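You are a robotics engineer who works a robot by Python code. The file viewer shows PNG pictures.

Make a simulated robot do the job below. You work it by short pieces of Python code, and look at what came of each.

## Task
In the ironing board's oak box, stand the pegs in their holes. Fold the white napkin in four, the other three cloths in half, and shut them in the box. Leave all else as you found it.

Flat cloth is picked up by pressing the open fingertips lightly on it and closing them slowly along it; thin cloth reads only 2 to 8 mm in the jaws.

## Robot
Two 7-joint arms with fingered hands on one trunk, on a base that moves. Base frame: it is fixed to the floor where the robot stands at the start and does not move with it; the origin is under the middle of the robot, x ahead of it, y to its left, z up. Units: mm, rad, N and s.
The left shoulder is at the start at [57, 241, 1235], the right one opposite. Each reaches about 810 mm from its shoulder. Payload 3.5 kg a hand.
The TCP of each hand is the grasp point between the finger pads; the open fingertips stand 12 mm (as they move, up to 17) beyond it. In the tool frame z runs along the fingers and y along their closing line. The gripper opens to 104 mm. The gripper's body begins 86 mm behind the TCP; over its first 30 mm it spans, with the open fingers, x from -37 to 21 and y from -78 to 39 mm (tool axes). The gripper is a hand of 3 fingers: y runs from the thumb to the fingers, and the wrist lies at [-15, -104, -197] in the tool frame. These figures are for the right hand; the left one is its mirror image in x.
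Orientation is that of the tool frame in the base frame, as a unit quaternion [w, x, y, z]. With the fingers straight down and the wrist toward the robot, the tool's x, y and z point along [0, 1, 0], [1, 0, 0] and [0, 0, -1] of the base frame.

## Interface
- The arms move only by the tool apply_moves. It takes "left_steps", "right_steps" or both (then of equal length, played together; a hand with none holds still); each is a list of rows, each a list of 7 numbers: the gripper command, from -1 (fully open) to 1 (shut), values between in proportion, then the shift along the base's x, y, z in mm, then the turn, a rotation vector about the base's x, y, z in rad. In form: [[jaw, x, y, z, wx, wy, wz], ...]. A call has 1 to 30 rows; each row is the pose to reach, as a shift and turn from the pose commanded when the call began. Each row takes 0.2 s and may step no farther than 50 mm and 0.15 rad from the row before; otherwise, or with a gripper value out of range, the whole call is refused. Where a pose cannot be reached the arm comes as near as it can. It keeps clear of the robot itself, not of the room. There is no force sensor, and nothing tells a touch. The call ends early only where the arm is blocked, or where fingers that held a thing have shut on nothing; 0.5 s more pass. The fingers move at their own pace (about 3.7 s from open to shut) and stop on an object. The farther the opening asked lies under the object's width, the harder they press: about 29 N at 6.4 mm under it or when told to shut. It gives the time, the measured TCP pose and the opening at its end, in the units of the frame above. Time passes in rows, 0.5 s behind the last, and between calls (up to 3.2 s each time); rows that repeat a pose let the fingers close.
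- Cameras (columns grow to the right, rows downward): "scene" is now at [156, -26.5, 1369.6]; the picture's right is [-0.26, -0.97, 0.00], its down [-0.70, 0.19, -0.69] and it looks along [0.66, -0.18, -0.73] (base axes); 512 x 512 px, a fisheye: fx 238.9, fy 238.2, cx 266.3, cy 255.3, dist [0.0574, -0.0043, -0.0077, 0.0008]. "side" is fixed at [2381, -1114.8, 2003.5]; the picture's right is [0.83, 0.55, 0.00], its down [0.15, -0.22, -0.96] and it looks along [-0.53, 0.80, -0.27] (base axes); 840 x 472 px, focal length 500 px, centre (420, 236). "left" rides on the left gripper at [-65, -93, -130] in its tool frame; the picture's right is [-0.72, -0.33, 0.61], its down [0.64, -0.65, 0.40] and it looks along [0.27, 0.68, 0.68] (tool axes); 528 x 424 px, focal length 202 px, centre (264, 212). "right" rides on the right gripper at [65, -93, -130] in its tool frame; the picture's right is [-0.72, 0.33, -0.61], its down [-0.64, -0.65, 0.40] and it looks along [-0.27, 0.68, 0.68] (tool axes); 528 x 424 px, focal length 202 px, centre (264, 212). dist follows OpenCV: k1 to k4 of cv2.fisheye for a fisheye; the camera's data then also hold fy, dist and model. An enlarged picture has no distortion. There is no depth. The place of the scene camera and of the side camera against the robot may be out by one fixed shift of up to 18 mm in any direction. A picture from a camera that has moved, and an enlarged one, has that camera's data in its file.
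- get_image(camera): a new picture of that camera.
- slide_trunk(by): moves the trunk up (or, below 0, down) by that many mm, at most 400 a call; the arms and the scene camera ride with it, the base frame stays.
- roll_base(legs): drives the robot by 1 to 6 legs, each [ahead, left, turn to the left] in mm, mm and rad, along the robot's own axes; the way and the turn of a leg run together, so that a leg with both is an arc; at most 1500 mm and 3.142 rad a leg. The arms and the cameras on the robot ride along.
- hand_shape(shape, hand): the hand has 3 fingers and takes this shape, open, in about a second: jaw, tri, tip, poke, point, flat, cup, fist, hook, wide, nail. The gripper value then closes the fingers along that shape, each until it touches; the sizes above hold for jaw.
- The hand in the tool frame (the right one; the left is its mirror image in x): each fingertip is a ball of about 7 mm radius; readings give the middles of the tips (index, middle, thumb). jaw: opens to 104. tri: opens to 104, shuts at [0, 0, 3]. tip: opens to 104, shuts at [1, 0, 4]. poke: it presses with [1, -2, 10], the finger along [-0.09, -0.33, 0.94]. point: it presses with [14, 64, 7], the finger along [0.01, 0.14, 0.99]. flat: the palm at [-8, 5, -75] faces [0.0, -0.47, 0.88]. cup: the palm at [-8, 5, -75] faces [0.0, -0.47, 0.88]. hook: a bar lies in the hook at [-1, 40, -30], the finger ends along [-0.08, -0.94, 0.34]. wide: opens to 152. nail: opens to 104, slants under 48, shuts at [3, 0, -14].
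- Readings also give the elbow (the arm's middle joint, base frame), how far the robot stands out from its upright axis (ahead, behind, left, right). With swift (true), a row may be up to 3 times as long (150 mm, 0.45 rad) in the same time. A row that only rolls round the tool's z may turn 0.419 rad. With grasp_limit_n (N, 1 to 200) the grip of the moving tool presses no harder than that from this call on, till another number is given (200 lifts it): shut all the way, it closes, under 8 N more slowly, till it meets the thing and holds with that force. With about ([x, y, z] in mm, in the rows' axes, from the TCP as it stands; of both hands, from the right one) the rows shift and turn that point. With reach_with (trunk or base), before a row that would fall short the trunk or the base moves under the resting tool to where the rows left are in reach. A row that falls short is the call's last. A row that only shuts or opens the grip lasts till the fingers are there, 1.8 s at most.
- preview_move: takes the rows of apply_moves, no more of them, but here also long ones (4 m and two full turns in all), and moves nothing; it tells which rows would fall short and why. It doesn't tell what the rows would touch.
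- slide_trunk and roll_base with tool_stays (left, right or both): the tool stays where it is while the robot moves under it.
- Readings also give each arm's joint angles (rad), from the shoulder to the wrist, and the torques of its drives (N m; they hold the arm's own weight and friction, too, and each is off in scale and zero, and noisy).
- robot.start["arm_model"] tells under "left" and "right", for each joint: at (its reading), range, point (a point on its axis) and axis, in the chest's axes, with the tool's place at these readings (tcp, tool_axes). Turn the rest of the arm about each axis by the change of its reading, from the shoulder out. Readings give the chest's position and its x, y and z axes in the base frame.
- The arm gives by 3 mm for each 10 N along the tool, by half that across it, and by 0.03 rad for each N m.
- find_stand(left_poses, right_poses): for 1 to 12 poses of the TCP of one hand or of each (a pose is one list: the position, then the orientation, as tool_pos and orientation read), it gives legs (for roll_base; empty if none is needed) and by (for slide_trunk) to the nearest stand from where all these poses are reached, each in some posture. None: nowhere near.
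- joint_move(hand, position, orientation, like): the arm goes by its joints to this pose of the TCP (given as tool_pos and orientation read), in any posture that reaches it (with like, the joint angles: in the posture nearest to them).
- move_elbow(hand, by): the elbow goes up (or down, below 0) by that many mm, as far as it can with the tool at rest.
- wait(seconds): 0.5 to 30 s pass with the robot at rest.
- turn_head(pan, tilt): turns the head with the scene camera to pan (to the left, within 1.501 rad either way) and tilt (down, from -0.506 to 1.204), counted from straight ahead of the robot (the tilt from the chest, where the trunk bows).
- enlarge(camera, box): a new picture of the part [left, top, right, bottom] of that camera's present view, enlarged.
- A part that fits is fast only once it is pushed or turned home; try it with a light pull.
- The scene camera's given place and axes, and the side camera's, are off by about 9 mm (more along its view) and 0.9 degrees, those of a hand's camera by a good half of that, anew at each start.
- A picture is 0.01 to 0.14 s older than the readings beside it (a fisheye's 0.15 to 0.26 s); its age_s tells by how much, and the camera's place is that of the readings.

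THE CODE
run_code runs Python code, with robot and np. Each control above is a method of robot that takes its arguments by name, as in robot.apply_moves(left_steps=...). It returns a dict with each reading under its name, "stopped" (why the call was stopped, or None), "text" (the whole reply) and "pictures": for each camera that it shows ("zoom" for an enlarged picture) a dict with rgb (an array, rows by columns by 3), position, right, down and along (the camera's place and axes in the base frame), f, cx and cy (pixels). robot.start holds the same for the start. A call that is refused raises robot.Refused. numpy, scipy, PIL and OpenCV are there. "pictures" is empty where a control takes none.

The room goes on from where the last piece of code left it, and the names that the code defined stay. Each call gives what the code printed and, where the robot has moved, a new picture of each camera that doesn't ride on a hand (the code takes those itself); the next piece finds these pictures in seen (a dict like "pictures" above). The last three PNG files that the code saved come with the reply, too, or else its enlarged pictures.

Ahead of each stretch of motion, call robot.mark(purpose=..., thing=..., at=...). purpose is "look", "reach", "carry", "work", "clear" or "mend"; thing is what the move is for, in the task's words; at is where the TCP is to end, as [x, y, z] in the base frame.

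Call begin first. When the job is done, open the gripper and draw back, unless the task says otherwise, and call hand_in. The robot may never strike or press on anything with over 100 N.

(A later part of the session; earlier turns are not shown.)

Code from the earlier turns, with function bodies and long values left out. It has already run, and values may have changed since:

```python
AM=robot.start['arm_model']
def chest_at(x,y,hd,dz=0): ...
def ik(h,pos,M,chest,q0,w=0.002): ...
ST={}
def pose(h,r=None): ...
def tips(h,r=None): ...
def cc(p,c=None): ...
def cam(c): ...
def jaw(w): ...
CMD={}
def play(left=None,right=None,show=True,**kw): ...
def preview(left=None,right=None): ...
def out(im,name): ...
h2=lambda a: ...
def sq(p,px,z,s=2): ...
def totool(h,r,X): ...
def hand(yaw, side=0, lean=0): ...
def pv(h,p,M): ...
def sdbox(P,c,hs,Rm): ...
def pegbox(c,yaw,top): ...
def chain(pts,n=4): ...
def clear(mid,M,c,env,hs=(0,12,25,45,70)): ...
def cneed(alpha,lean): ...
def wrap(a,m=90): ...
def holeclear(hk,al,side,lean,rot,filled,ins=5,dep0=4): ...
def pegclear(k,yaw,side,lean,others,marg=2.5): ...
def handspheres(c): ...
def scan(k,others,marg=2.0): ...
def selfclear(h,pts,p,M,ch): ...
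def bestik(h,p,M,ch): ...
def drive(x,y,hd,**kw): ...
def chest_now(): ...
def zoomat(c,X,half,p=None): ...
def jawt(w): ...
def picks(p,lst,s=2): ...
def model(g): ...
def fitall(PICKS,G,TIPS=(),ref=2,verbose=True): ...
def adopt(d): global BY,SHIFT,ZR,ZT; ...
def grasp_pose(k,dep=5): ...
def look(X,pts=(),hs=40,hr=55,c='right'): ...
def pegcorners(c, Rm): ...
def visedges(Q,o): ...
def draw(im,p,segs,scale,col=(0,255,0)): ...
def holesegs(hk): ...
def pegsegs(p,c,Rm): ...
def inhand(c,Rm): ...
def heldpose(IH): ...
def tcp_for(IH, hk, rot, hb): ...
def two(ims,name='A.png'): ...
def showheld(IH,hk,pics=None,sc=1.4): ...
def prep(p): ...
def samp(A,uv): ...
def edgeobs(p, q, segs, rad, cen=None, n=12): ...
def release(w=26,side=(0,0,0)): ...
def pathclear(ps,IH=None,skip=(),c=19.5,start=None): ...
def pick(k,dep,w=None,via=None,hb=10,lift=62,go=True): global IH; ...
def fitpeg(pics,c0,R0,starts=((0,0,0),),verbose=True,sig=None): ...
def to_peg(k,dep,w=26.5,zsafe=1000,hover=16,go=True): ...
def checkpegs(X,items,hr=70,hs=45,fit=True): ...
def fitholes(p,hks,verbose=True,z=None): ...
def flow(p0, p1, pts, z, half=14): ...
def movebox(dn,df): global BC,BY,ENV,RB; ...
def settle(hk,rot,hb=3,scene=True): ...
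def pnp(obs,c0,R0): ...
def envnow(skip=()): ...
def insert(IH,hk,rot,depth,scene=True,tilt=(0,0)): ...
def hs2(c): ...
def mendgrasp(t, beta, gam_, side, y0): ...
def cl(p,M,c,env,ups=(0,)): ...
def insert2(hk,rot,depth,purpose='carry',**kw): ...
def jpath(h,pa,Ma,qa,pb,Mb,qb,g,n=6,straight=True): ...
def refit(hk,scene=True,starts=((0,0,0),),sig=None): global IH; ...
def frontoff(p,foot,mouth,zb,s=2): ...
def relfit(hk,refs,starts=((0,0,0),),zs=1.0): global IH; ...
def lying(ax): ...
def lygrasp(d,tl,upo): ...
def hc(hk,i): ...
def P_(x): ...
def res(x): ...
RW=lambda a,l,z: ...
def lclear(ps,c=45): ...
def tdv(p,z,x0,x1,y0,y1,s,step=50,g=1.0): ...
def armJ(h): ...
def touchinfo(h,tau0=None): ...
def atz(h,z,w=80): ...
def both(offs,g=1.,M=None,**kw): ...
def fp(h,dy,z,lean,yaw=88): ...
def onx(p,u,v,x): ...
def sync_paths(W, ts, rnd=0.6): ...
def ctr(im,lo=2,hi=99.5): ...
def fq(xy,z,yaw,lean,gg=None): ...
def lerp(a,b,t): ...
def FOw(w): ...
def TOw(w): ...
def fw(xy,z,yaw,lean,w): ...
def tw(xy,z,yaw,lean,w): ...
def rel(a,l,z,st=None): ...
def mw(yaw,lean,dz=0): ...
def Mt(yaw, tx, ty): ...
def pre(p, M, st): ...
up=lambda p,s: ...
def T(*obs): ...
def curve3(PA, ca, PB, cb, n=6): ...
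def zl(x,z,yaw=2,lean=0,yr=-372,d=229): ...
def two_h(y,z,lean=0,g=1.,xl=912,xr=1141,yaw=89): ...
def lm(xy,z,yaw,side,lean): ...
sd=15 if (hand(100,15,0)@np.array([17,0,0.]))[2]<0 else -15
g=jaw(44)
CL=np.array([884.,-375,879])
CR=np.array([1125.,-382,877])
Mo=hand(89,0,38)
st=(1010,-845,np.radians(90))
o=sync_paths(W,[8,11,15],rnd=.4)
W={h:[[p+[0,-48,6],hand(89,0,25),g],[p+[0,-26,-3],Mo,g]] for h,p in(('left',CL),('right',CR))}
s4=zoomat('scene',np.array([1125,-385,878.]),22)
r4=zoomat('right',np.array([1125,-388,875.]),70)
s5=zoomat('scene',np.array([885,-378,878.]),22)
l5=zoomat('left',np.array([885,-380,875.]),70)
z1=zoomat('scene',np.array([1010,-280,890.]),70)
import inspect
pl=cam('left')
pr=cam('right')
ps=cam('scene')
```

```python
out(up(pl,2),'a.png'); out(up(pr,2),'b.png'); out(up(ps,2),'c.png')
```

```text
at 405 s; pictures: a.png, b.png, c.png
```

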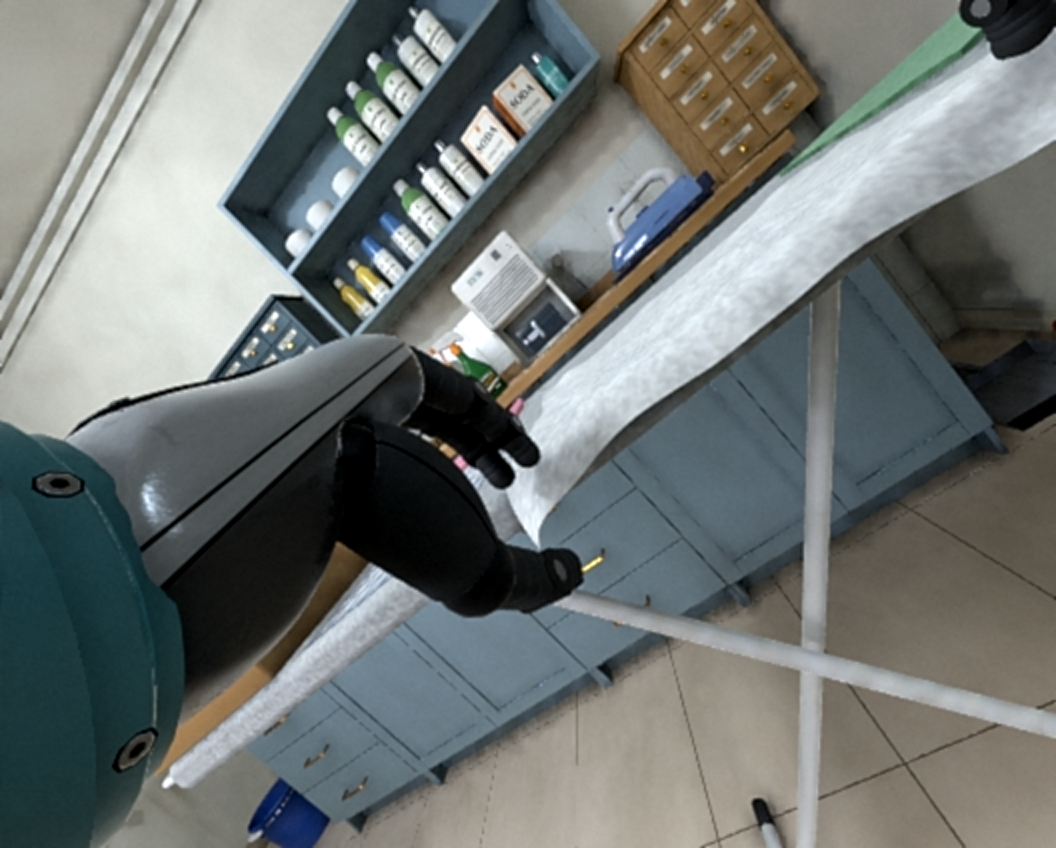

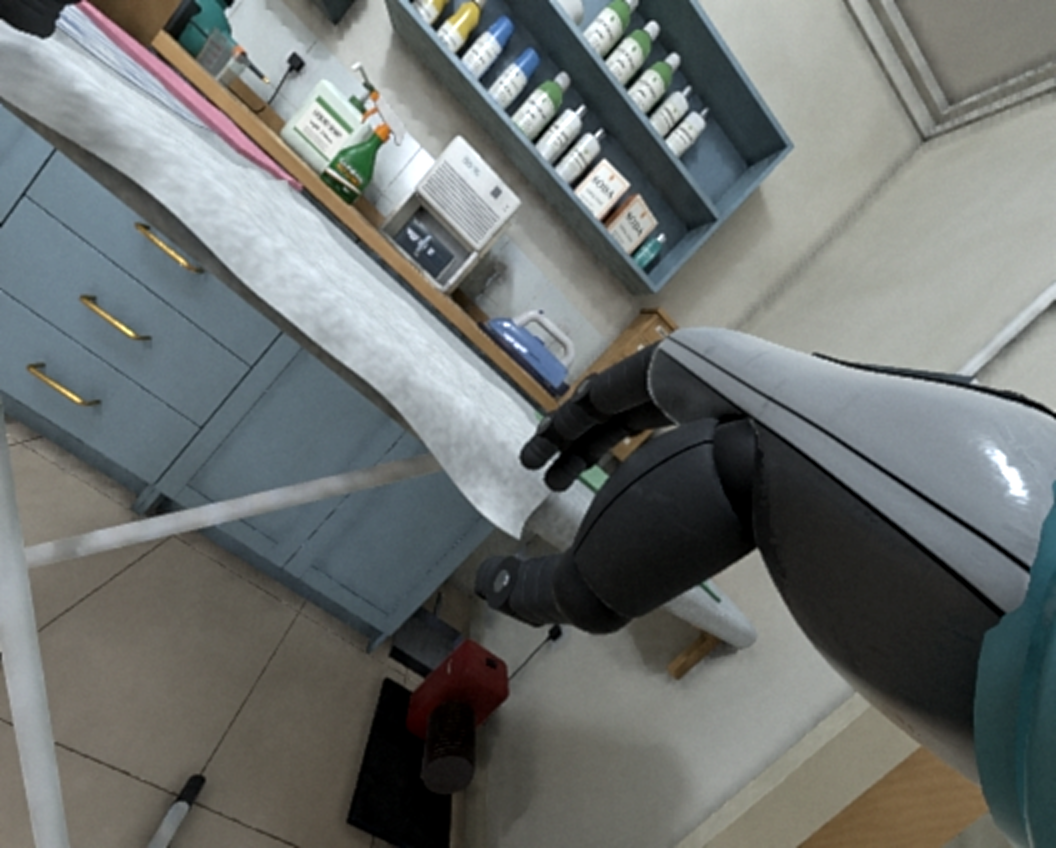

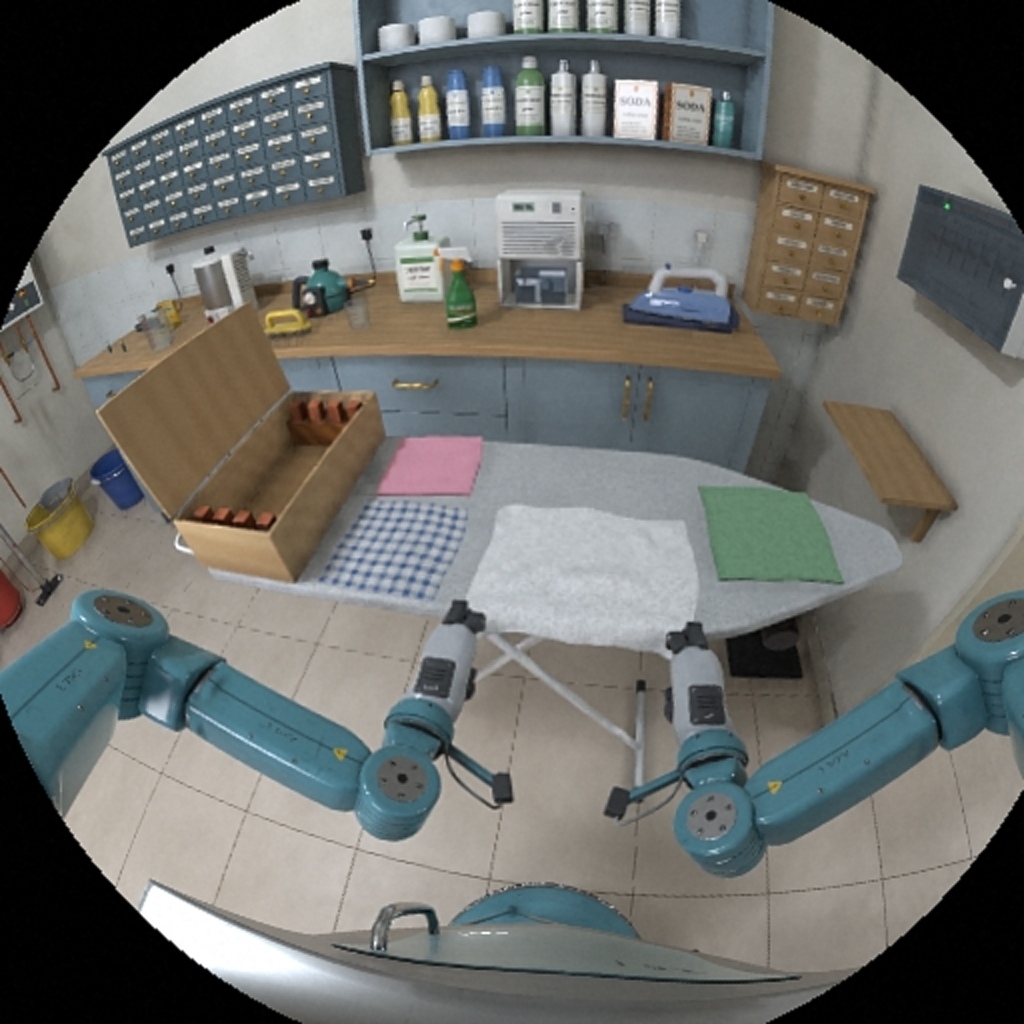

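```python
Mo=hand(89,0,38); g=jaw(44)
robot.mark(purpose='reach',thing='white napkin',at=[1125.,-382.,877.])
o=sync_paths({'left':[[np.array([886,-390,872.]),Mo,g],[np.array([887,-377,875.]),Mo,g],[np.array([887,-375,878.5]),Mo,jaw(16)],[np.array([887,-375,879.]),Mo,1.]],
              'right':[[np.array([1125,-395,873.]),Mo,g],[np.array([1125,-383,875.]),Mo,g],[np.array([1125,-382,877.]),Mo,jaw(16)],[np.array([1125,-382,877.]),Mo,1.]]},[2,4,9,12],rnd=.3)
r=play(**o,grasp_limit_n=15)
pl=cam('left'); pr=cam('right')
two([up(pl,2),up(pr,2)],'a.png')
```

```text
t 411.8 left [ 886.9 -375.9  879.2] err [-0.1 -0.9  0.2] [ 0.1 -0.1 -0.1] w 0.0 q [1.101, 0.635, -1.955, 2.053, -0.525, -1.548, 1.929] elb [612.0, -576.0, 1084.0] chest [1009.4, -808.4, 1235.8]
t 411.8 right [1124.9 -382.6  876.8] err [-0.1 -0.6 -0.2] [0.2 0.1 0.1] w 0.0 q [1.21, 0.531, -2.103, 2.04, -0.44, -1.677, 2.037] elb [1382.0, -552.0, 1098.0] chest [1009.4, -808.4, 1235.8]
at 413 s; pictures: scene, side
```

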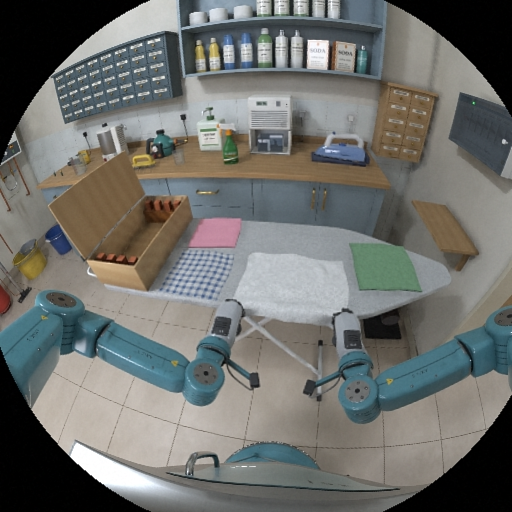

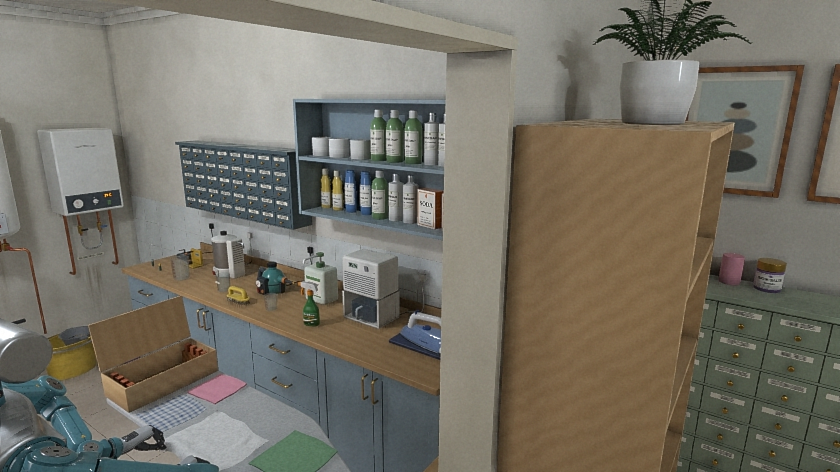

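```python
zl_=zoomat('left',pose('left')[0],45); zr_=zoomat('right',pose('right')[0],45)
two([up(zl_,1),up(zr_,1)],'b.png')
pl=cam('left'); pr=cam('right')
two([up(pl,2),up(pr,2)],'a.png')
```

```text
at 418 s; pictures: b.png
```

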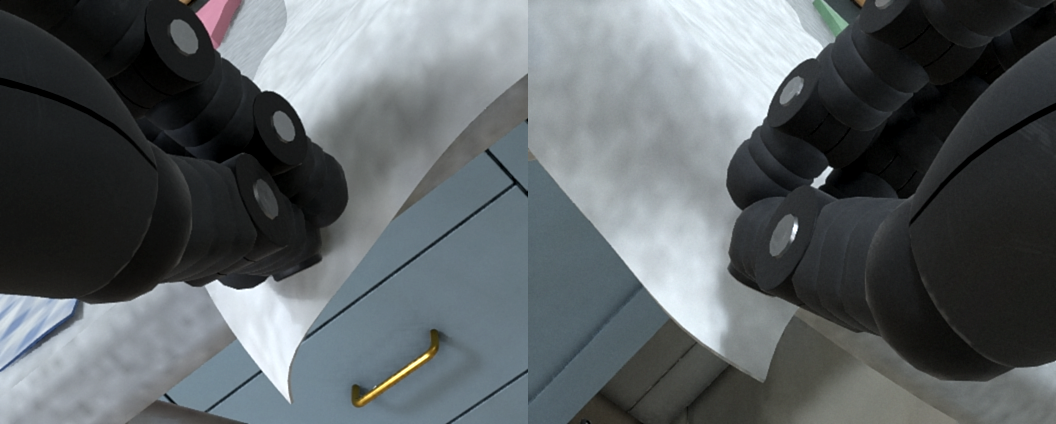

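```python
out(up(pl,2),'a.png'); out(up(pr,2),'b.png')
ps=zoomat('scene',[1005,-340,880],75); out(up(ps,2),'c.png')
print(tips('left'),tips('right'))
```

```text
[[ 893.51 -370.3   877.09]
 [ 875.9  -371.02  877.12]
 [ 887.36 -378.53  871.68]] [[1118.79 -377.2   877.67]
 [1136.48 -377.96  876.63]
 [1125.87 -384.3   873.44]]
at 420 s; pictures: a.png, b.png, c.png
```

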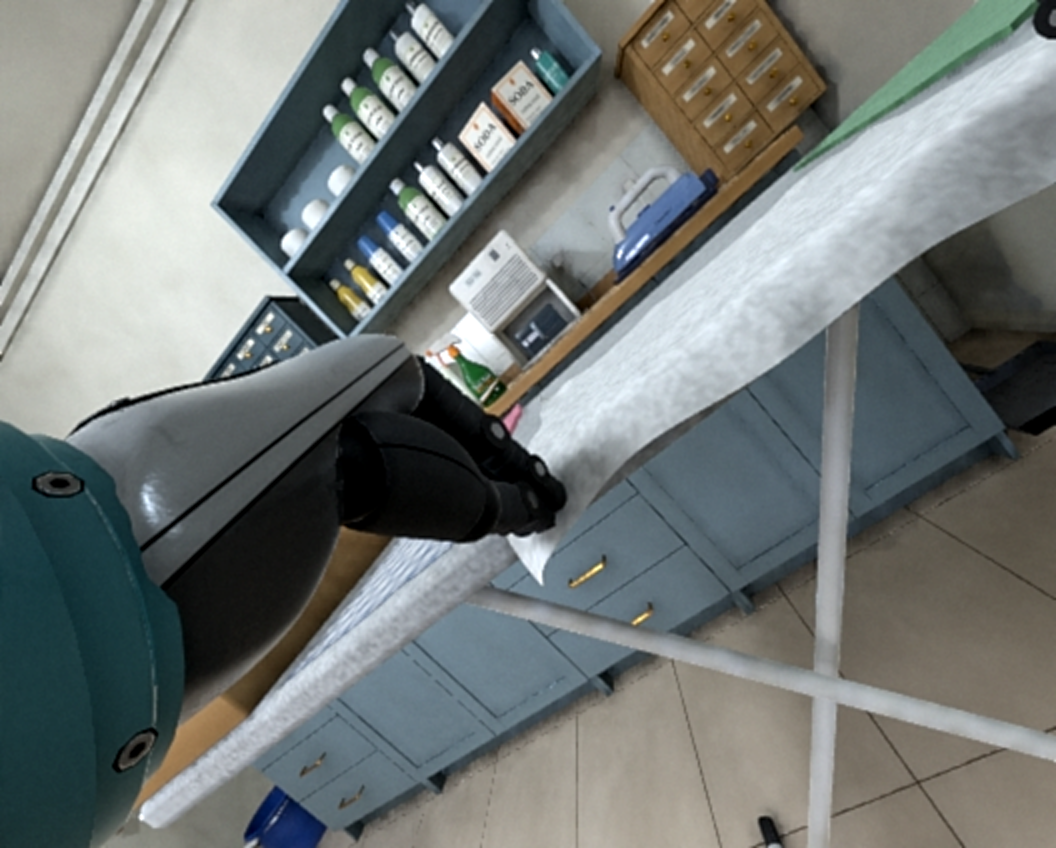

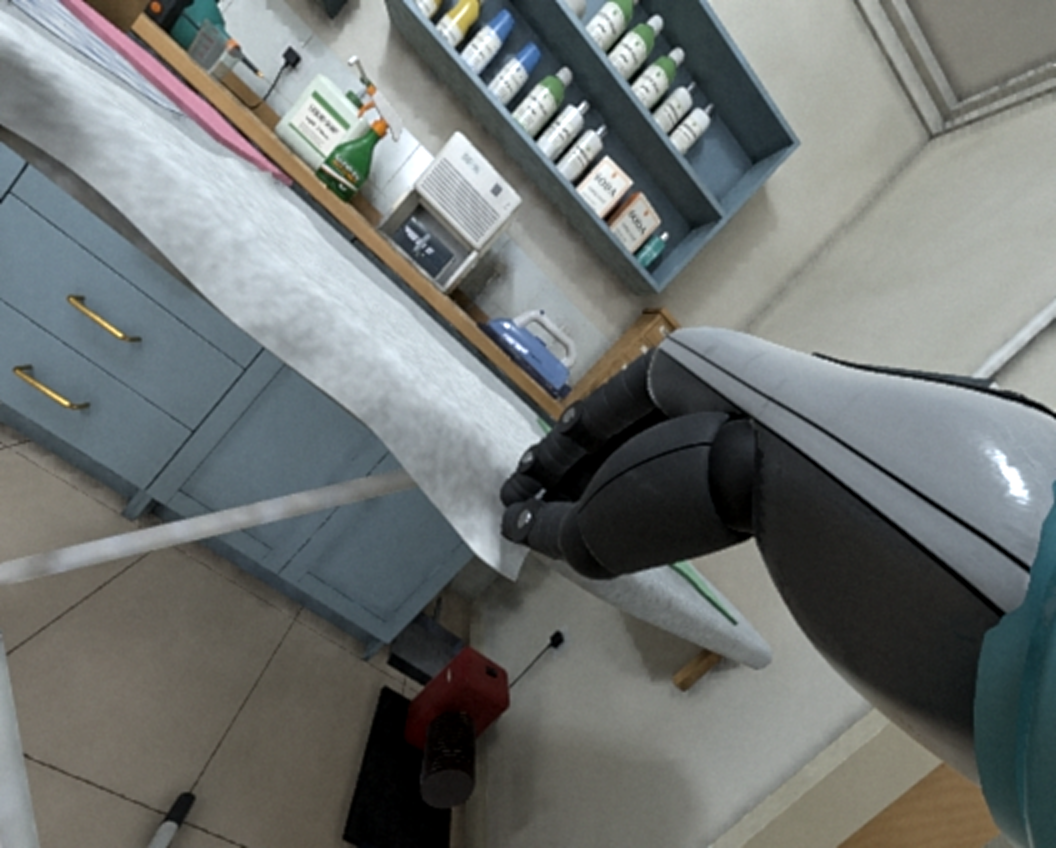

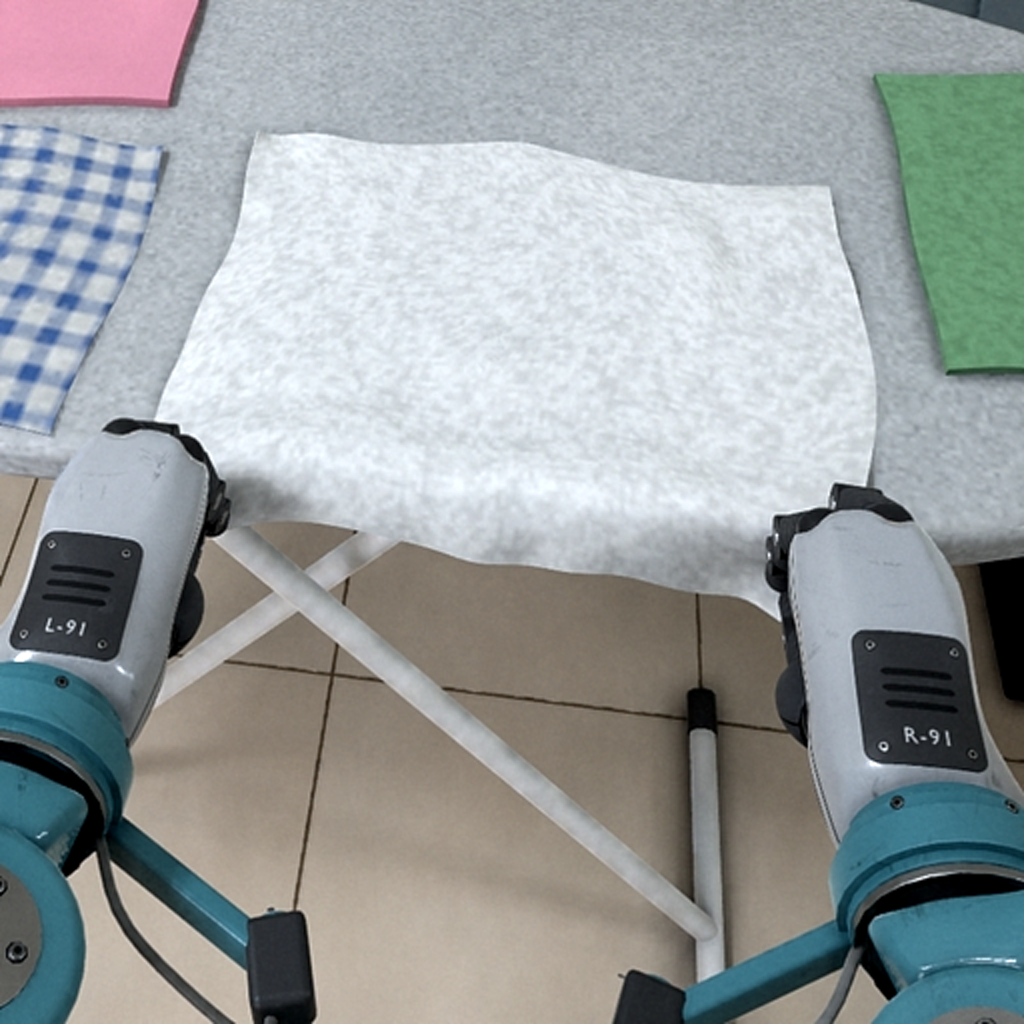

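```python
sc=np.array([(232,527),(290,520),(350,527),(420,545),(490,563),(560,572),(620,575),(690,593),(740,597),(778,618)])/2.
print(ps['rgb'].shape)
ca=np.array([(548,565),(575,520),(610,482),(660,440),(720,402),(780,365),(850,310),(920,260),(1000,205)])/2.
print(curve3(cc(pl),ca,cc(ps),sc))
cb=np.array([(515,581),(480,553),(440,512),(400,465),(365,422),(300,372),(240,328),(170,265),(100,190),(30,145)])/2.
print(curve3(cc(pr),cb,cc(ps),sc))
print(np.array(AM['left']['range']).round(2)); print(np.array(AM['right']['range']).round(2))
for lean in (45,50,55,60,65,70):
    for h,x in (('left',887),('right',1125)):
        q,e,ea,_=ik(h,[x,-385,868],hand(89,0,lean),chest_now(),np.array(ST[h+'_joint angles']))
        print(lean,h,q.round(2),round(e,1),round(ea,3))
print(FOw(44),TOw(44),FOw(0),TOw(0),FOw(60),TOw(60))
```

```text
(512, 512, 3)
[[ 888.7 -374.4  857.8   31.2]
 [ 898.  -367.5  859.1    8.4]
 [ 916.9 -363.6  860.8    0. ]
 [ 945.7 -362.6  861.5    0.1]
 [ 974.  -366.2  859.8    0.4]
 [ 999.5 -369.8  858.     0.6]
 [1027.5 -373.4  859.8    0.3]
 [1053.7 -372.3  858.3    0.2]
 [1078.6 -375.   857.5    0.2]]
[[1128.8 -389.4  855.5   20.3]
 [1123.7 -379.1  847.9    2.5]
 [1102.2 -370.8  848.     0.3]
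 [1075.5 -372.8  854.9    0. ]
 [1054.3 -373.6  860.6    0.2]
 [1025.3 -373.8  860.6    0.5]
 [1001.  -370.7  858.9    0.1]
 [ 971.2 -365.6  859.7    0. ]
 [ 943.8 -364.8  865.1    0.1]
 [ 922.3 -363.   861.9    0.1]]
[[-1.15  2.97]
 [-0.4   2.57]
 [-2.57  2.57]
 [ 0.03  2.51]
 [-2.86  2.86]
 [-2.01  2.01]
 [-3.    3.  ]]
[[-1.15  2.97]
 [-0.4   2.57]
 [-2.57  2.57]
 [ 0.03  2.51]
 [-2.86  2.86]
 [-2.01  2.01]
 [-3.    3.  ]]
45 left [ 1.03  0.6  -2.01  1.97 -0.71 -1.62  2.  ] 0.0 0.0
45 right [ 1.15  0.49 -2.16  1.95 -0.59 -1.74  2.09] 0.0 0.0
50 left [ 1.01  0.57 -2.04  1.91 -0.81 -1.66  2.04] 0.0 0.0
50 right [ 1.12  0.46 -2.18  1.89 -0.68 -1.79  2.12] 0.0 0.0
55 left [ 0.98  0.54 -2.07  1.85 -0.9  -1.71  2.08] 0.0 0.0
55 right [ 1.09  0.43 -2.21  1.82 -0.75 -1.84  2.15] 0.0 0.0
60 left [ 0.96  0.51 -2.09  1.77 -0.97 -1.76  2.12] 0.0 0.0
60 right [ 1.07  0.4  -2.24  1.75 -0.82 -1.89  2.18] 0.0 0.0
65 left [ 0.94  0.47 -2.11  1.68 -1.04 -1.81  2.16] 0.0 0.0
65 right [ 1.03  0.37 -2.25  1.66 -0.89 -1.93  2.2 ] 0.0 0.0
70 left [ 0.92  0.44 -2.14  1.59 -1.09 -1.86  2.2 ] 0.0 0.0
70 right [ 0.97  0.36 -2.22  1.57 -0.99 -1.94  2.21] 0.0 0.0
[ 0.  29.6  4.2] [  0.  -29.7   2.9] [0.  7.6 4.2] [ 0.  -7.7  2.9] [ 0.  37.6  4.2] [  0.  -37.7   2.9]
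at 420 s; pictures: none, as the robot has not moved
```

```python
robot.mark(purpose='mend',thing='white napkin',at=[1125.,-400.,876.])
L0=CMD['left'][0]; R0=CMD['right'][0]
o=sync_paths({'left':[[L0+[0,-12,10],hand(89,0,43),jaw(14)],tw([888,-412],860,89,54,36),tw([888,-408],848,89,62,50)],
              'right':[[R0+[0,-12,10],hand(89,0,43),jaw(14)],tw([1125,-421],858,89,54,36),tw([1125,-418],846,89,62,50)]},[3,7,10],rnd=.5)
r=preview(**o)
if 'every row' in r['text']: r=play(**o)
pl1,pr1=pl,pr
pl=cam('left'); pr=cam('right')
out(up(pl,2),'a.png'); out(up(pr,2),'b.png')
ps=zoomat('scene',[1005,-340,880],75); out(up(ps,2),'c.png')
```

```text
every row is in reach
left fingertips at the last pose, as now bent (base frame): [[897.0, -392.0, 877.0], [878.0, -391.0, 877.0], [887.0, -394.0, 875.0]]
right fingertips at the last pose, as now bent (base frame): [[1119.0, -399.0, 880.0], [1136.0, -400.0, 879.0], [1125.0, -406.0, 871.0]]
t 423.2 left [ 888.1 -396.4  878.5] err [-0.12 -1.19  0.27] [ 0.1  0.2 -0.1] w 46.5 q [0.867, 0.553, -1.983, 1.803, -1.096, -1.723, 2.037] elb [633.0, -609.0, 1030.0] chest [1009.4, -808.4, 1235.6]
t 423.2 right [1125.1 -405.6  876.3] err [-0.12 -0.39  0.07] [ 0.   0.1 -0.1] w 47.8 q [0.852, 0.506, -1.991, 1.792, -1.082, -1.785, 2.016] elb [1374.0, -610.0, 1023.0] chest [1009.4, -808.4, 1235.6]
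at 423 s; pictures: scene, side, a.png, b.png, c.png
```

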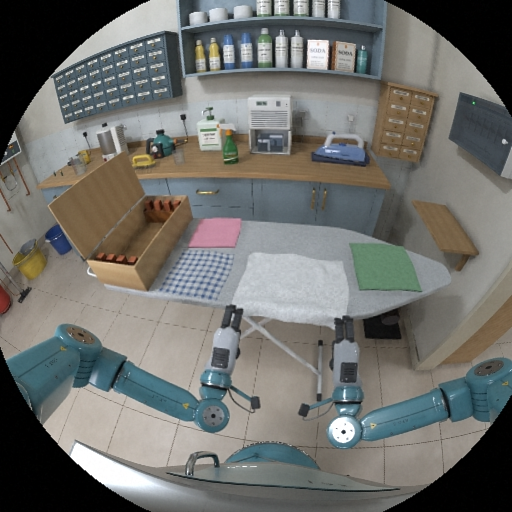

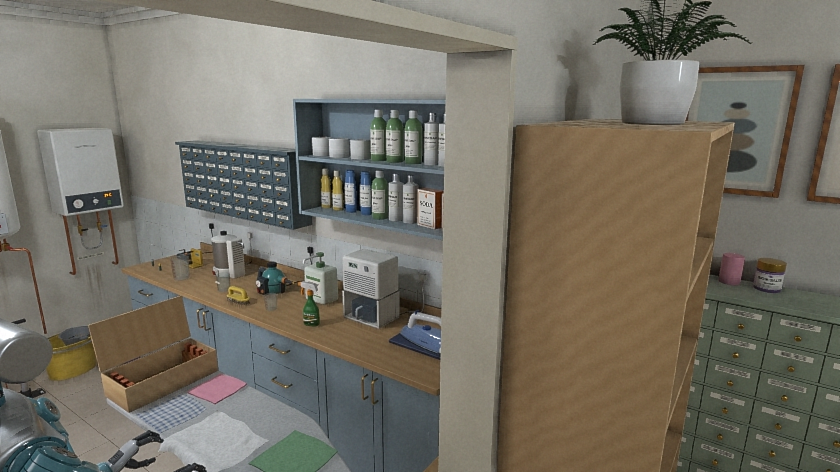

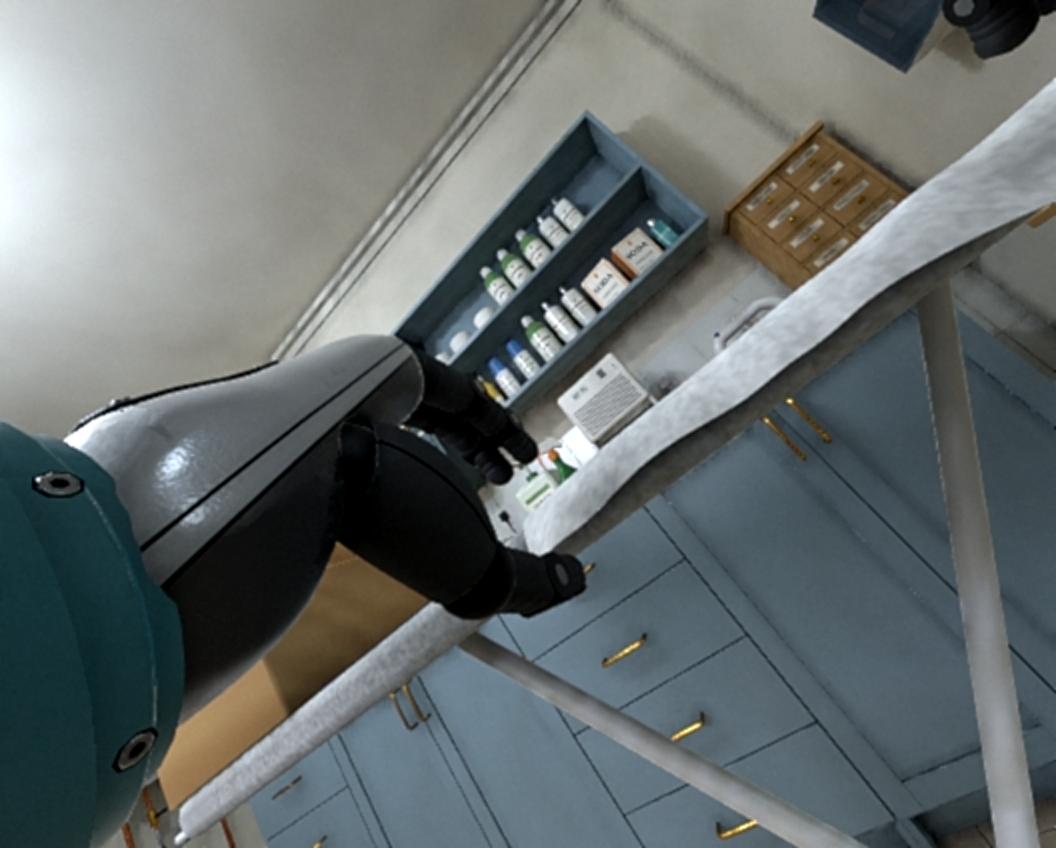

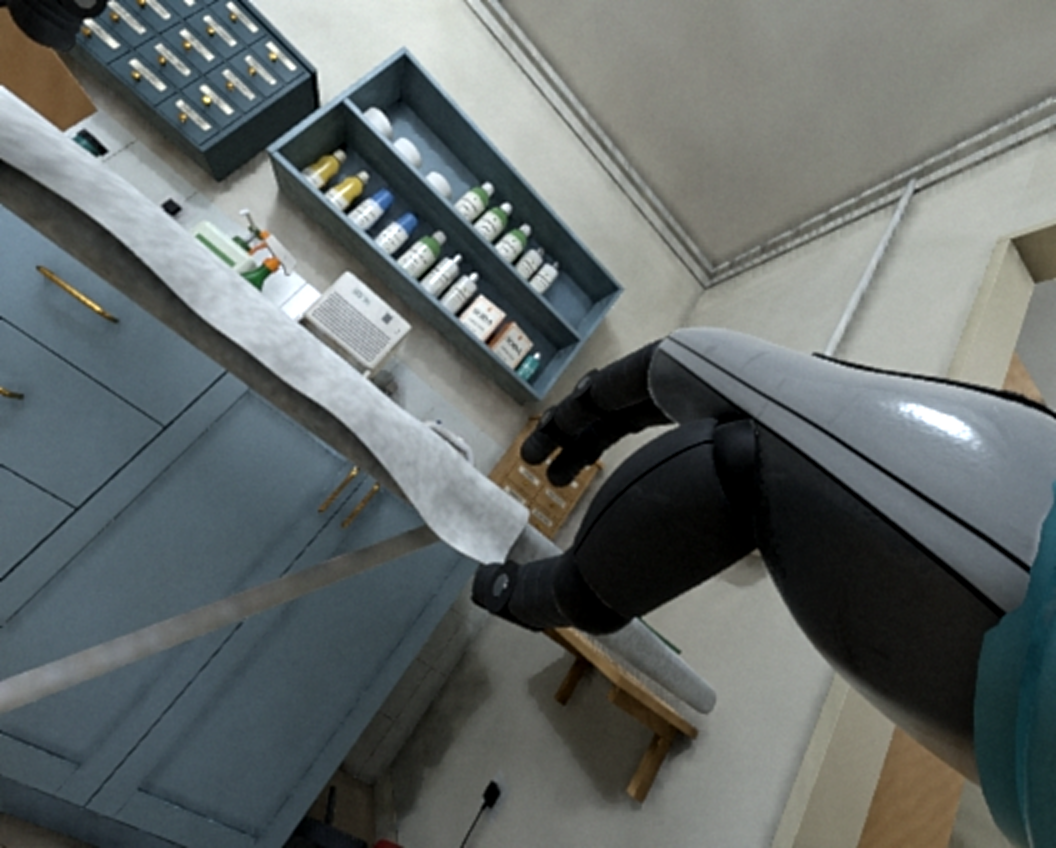

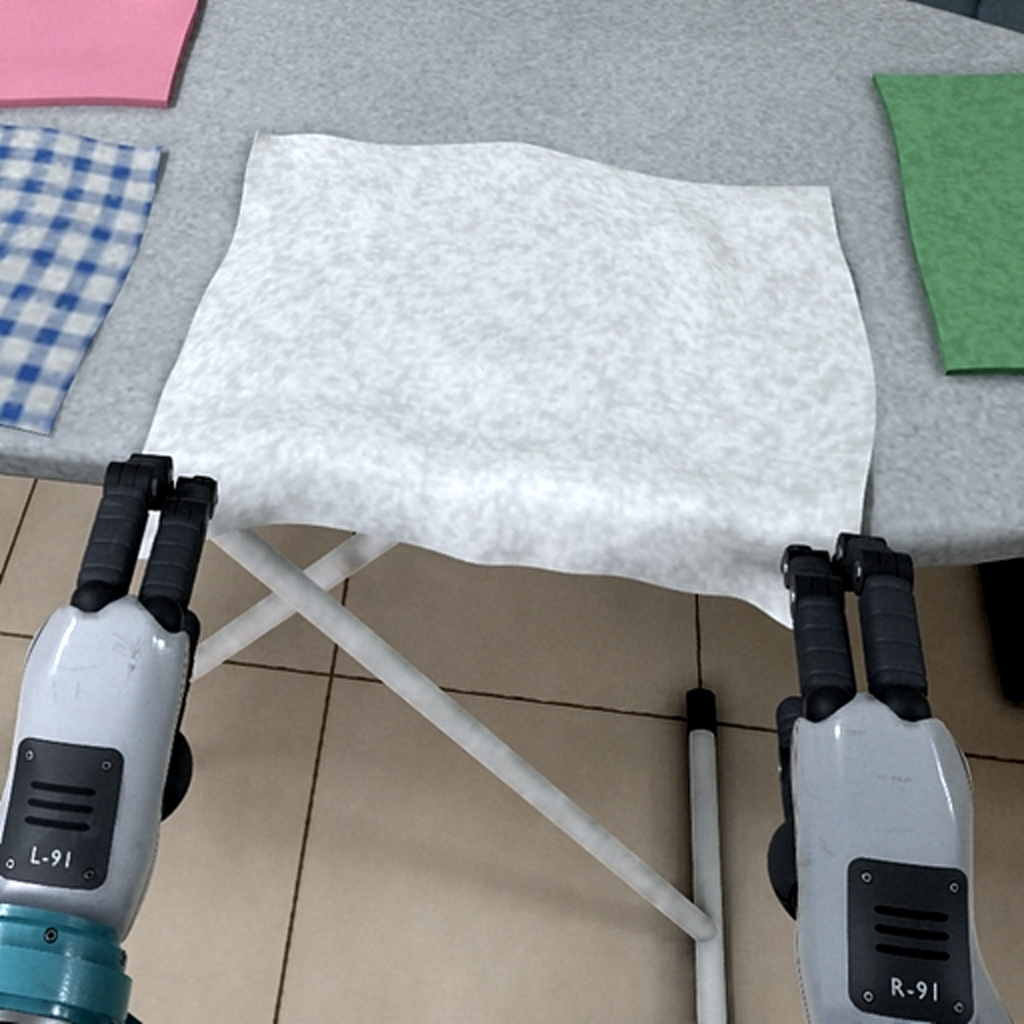

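```python
sc=np.array([(232,531),(290,524),(350,530),(420,546),(490,563),(560,572),(620,575),(690,593),(740,598),(765,610),(792,630)])/2.
ca=np.array([(548,553),(575,532),(605,505),(640,468),(700,425),(760,390),(830,337),(880,292),(950,250),(1010,222)])/2.
print(curve3(cc(pl),ca,cc(ps),sc))
cb=np.array([(505,563),(480,561),(450,546),(425,520),(390,477),(350,430),(300,392),(240,343),(170,287),(100,225),(30,177)])/2.
print(curve3(cc(pr),cb,cc(ps),sc))
ca1=np.array([(548,565),(575,520),(610,482),(660,440),(720,402),(780,365),(850,310),(920,260),(1000,205)])/2.
cb1=np.array([(515,581),(480,553),(440,512),(400,465),(365,422),(300,372),(240,328),(170,265),(100,190),(30,145)])/2.
print(curve3(cc(pl),ca,cc(pl1),ca1)); print(curve3(cc(pr),cb,cc(pr1),cb1))
print(cc(pl)['position'],cc(pr)['position'],tips('left'),tips('right'))
a=zoomat('left',[885,-375,862],40); b=zoomat('right',[1125,-385,858],40); two([up(a,1),up(b,1)],'a.png')
```

```text
[[ 888.8 -374.5  859.6   30.7]
 [ 895.6 -369.7  858.9   14.7]
 [ 907.4 -367.1  860.3    0.2]
 [ 931.4 -365.   864.     0.4]
 [ 964.3 -366.6  862.8    0.2]
 [ 991.6 -368.8  859.1    0.1]
 [1022.9 -372.3  859.     0. ]
 [1045.  -373.8  861.     0.1]
 [1070.2 -372.9  857.7    0.6]
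 [1087.4 -373.2  853.     0.6]]
[[1131.6 -389.1  854.    12.3]
 [1129.  -383.5  848.1    2.9]
 [1118.6 -373.5  845.3    0.1]
 [1102.5 -370.6  847.9    0.1]
 [1077.8 -372.1  853.8    0.2]
 [1052.2 -372.4  859.4    0. ]
 [1028.3 -372.8  859.4    0.3]
 [1000.4 -371.1  860.4    0.1]
 [ 970.  -366.7  861.3    0.4]
 [ 940.4 -364.7  863.6    0.5]
 [ 919.2 -365.5  862.1    0.4]]
[[ 878.2 -388.2  858.4    0.3]
 [ 889.5 -374.4  858.7    0. ]
 [ 907.2 -366.7  860.3    0.1]
 [ 932.  -370.2  863.8    0.5]
 [ 964.2 -371.1  862.7    0.5]
 [ 991.5 -370.2  859.1    0.4]
 [1023.3 -371.4  859.     0.3]
 [1043.2 -378.   861.     0.3]
 [1069.3 -373.7  857.7    0.2]
 [1090.7 -363.7  852.5    5.2]]
[[1136.  -394.1  853.8    0.2]
 [1131.9 -380.8  848.     0.2]
 [1119.3 -370.6  845.1    0.3]
 [1102.4 -370.7  847.9    0.1]
 [1078.  -371.7  853.8    0.5]
 [1052.1 -370.5  859.4    0.1]
 [1028.  -370.3  859.4    0.4]
 [1001.5 -374.2  860.3    0.5]
 [ 971.  -368.8  861.2    0.5]
 [ 939.2 -362.3  863.8    0.2]
 [ 919.6 -362.9  861.8    4.1]]
[ 952.44 -563.22  856.98] [1054.2  -558.81  854.94] [[ 895.14 -378.39  904.4 ]
 [ 877.65 -377.91  905.41]
 [ 887.17 -407.85  848.93]] [[1119.63 -386.58  902.73]
 [1137.32 -387.5   902.88]
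 [1125.27 -418.74  846.48]]
at 423 s; pictures: a.png
```

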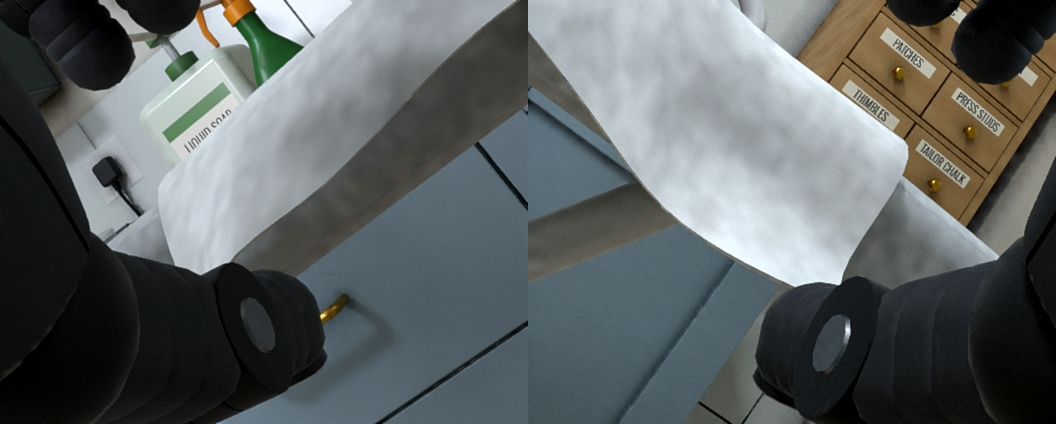

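```python
robot.mark(purpose='reach',thing='white napkin',at=[1133.,-380.,886.])
o=sync_paths({'left':[tw([882,-398],843,89,62,50),tw([882,-369],844,89,62,50),tw([882,-368.5],856,89,62,40),tw([882,-372],873,89,62,20)],
              'right':[tw([1133,-405],834,89,62,58),tw([1133,-376],835,89,62,58),tw([1133,-377],850,89,62,46),tw([1133,-383],873,89,62,20)]},[2,5,7.5,12],rnd=.3)
r=preview(**o)
if 'every row' in r['text']: r=play(**o)
print(tips('left'),tips('right'))
a=zoomat('left',pose('left')[0],45); b=zoomat('right',pose('right')[0],45); two([up(a,1),up(b,1)],'a.png')
ps=zoomat('scene',[1005,-340,880],75); out(up(ps,2),'c.png')
```

```text
every row is in reach
left fingertips at the last pose, as now bent (base frame): [[888.0, -348.0, 917.0], [871.0, -348.0, 917.0], [882.0, -379.0, 861.0]]
right fingertips at the last pose, as now bent (base frame): [[1127.0, -359.0, 917.0], [1144.0, -359.0, 917.0], [1134.0, -390.0, 860.0]]
t 426.1 left [ 882.2 -367.4  890.3] err [ 0.1  -1.15  0.31] [ 0.   0.3 -0.2] w 20.0 q [0.906, 0.579, -1.932, 1.796, -1.059, -1.644, 2.046] elb [627.0, -603.0, 1041.0] chest [1009.4, -808.4, 1235.9]
t 426.1 right [1133.  -378.   890.2] err [-0.1  -0.75  0.21] [-0.1  0.1 -0.1] w 20.5 q [0.883, 0.548, -1.929, 1.805, -1.054, -1.702, 2.012] elb [1385.0, -606.0, 1033.0] chest [1009.4, -808.4, 1235.9]
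[[ 888.1  -360.34  900.16]
 [ 871.15 -357.97  902.56]
 [ 881.73 -372.92  878.63]] [[1127.32 -368.28  901.18]
 [1143.92 -368.19  902.96]
 [1131.46 -383.4   875.19]]
at 427 s; pictures: scene, side, a.png, c.png
```

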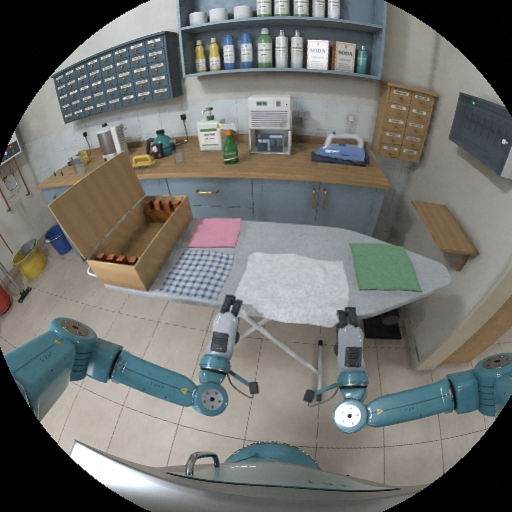

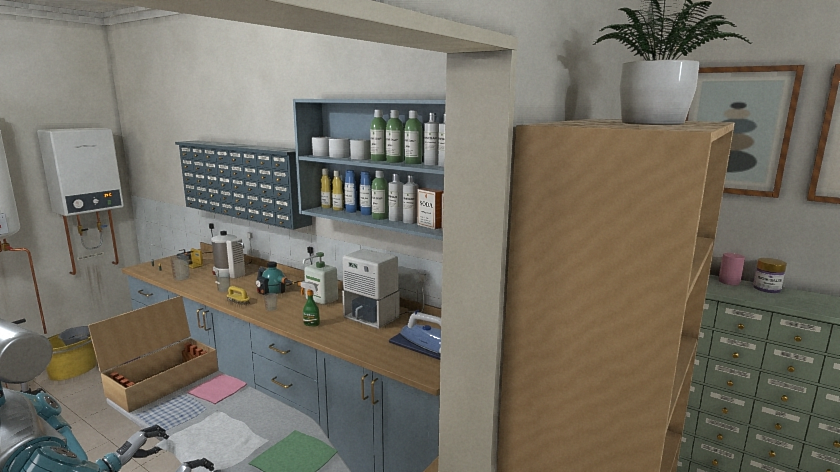

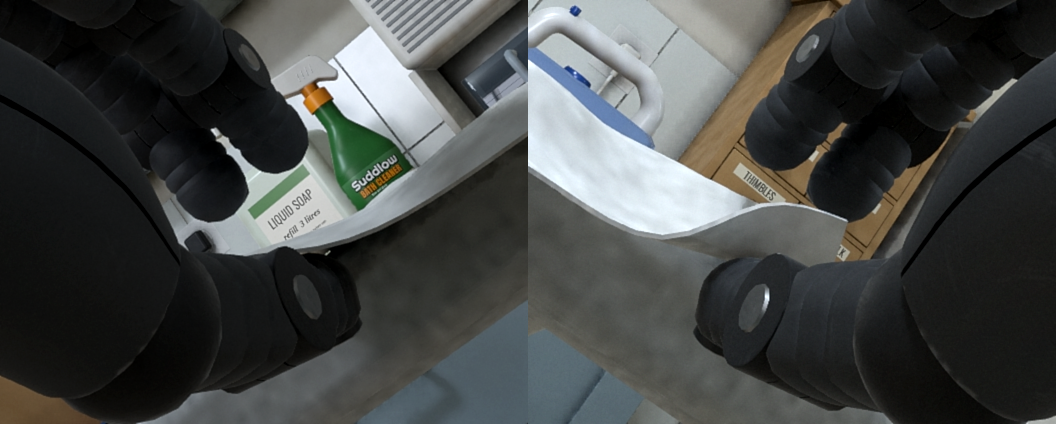

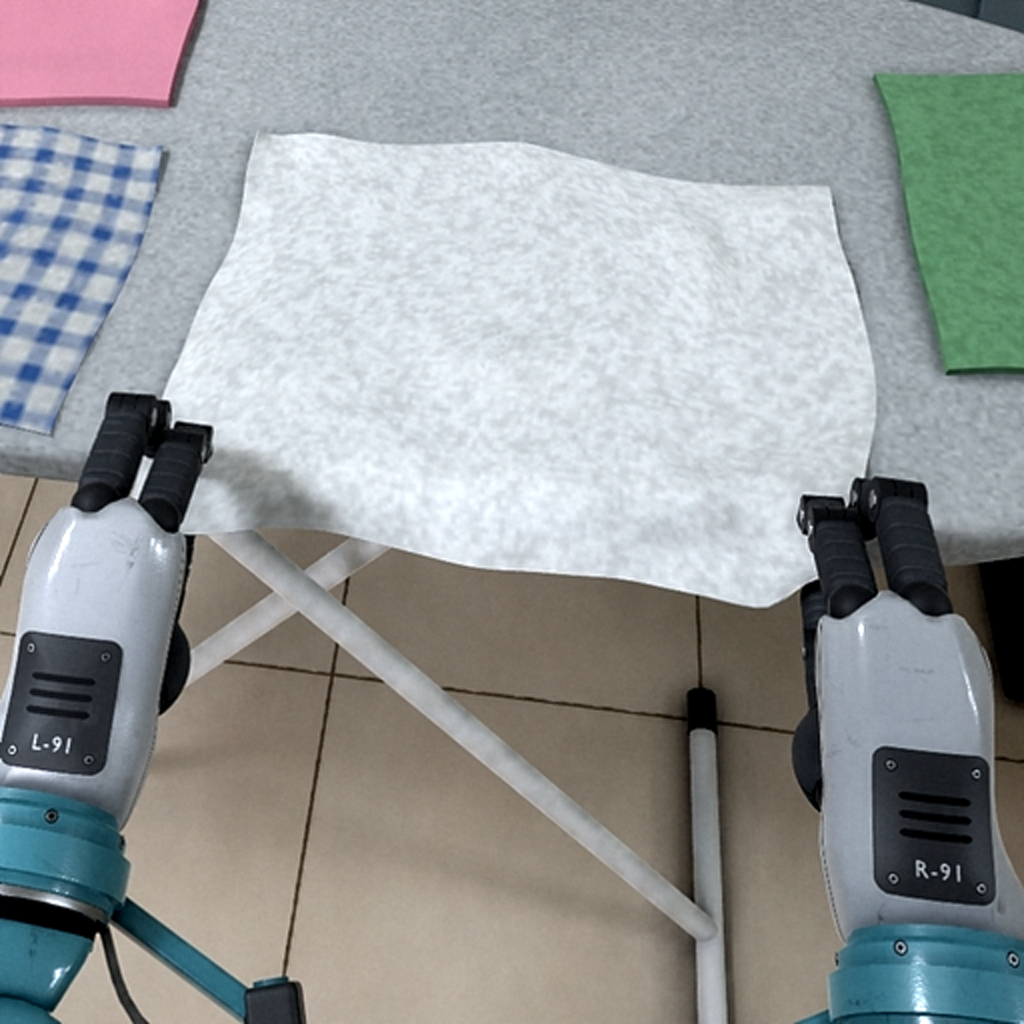

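```python
M62=hand(89,0,62)
o=sync_paths({'left':[[np.array([882,-366,889.5]),M62,jaw(8)],[np.array([882,-366,889.]),M62,1.]],
              'right':[[np.array([1133,-374,890.]),M62,jaw(8)],[np.array([1133,-374,890.]),M62,1.]]},[2,4],rnd=0)
r=play(**o,grasp_limit_n=15)
print(tips('left'),tips('right'))
a=zoomat('left',pose('left')[0],45); b=zoomat('right',pose('right')[0],45); two([up(a,1),up(b,1)],'a.png')
```

```text
t 428.6 left [ 882.2 -367.1  889.4] err [ 0.2 -1.1  0.4] [ 0.   0.1 -0.1] w 3.5 q [0.904, 0.578, -1.932, 1.791, -1.059, -1.642, 2.049] elb [627.0, -603.0, 1040.0] chest [1009.4, -808.5, 1235.9]
t 428.6 right [1132.7 -374.9  890.2] err [-0.3 -0.9  0.2] [-0.1  0.1 -0.1] w 2.1 q [0.887, 0.546, -1.925, 1.796, -1.051, -1.693, 2.016] elb [1384.0, -605.0, 1034.0] chest [1009.4, -808.5, 1235.9]
[[ 889.25 -359.99  894.7 ]
 [ 871.19 -362.63  893.17]
 [ 882.67 -367.78  883.87]] [[1127.22 -369.    894.03]
 [1143.7  -370.19  893.44]
 [1132.66 -376.33  883.93]]
at 429 s; pictures: scene, side, a.png
```

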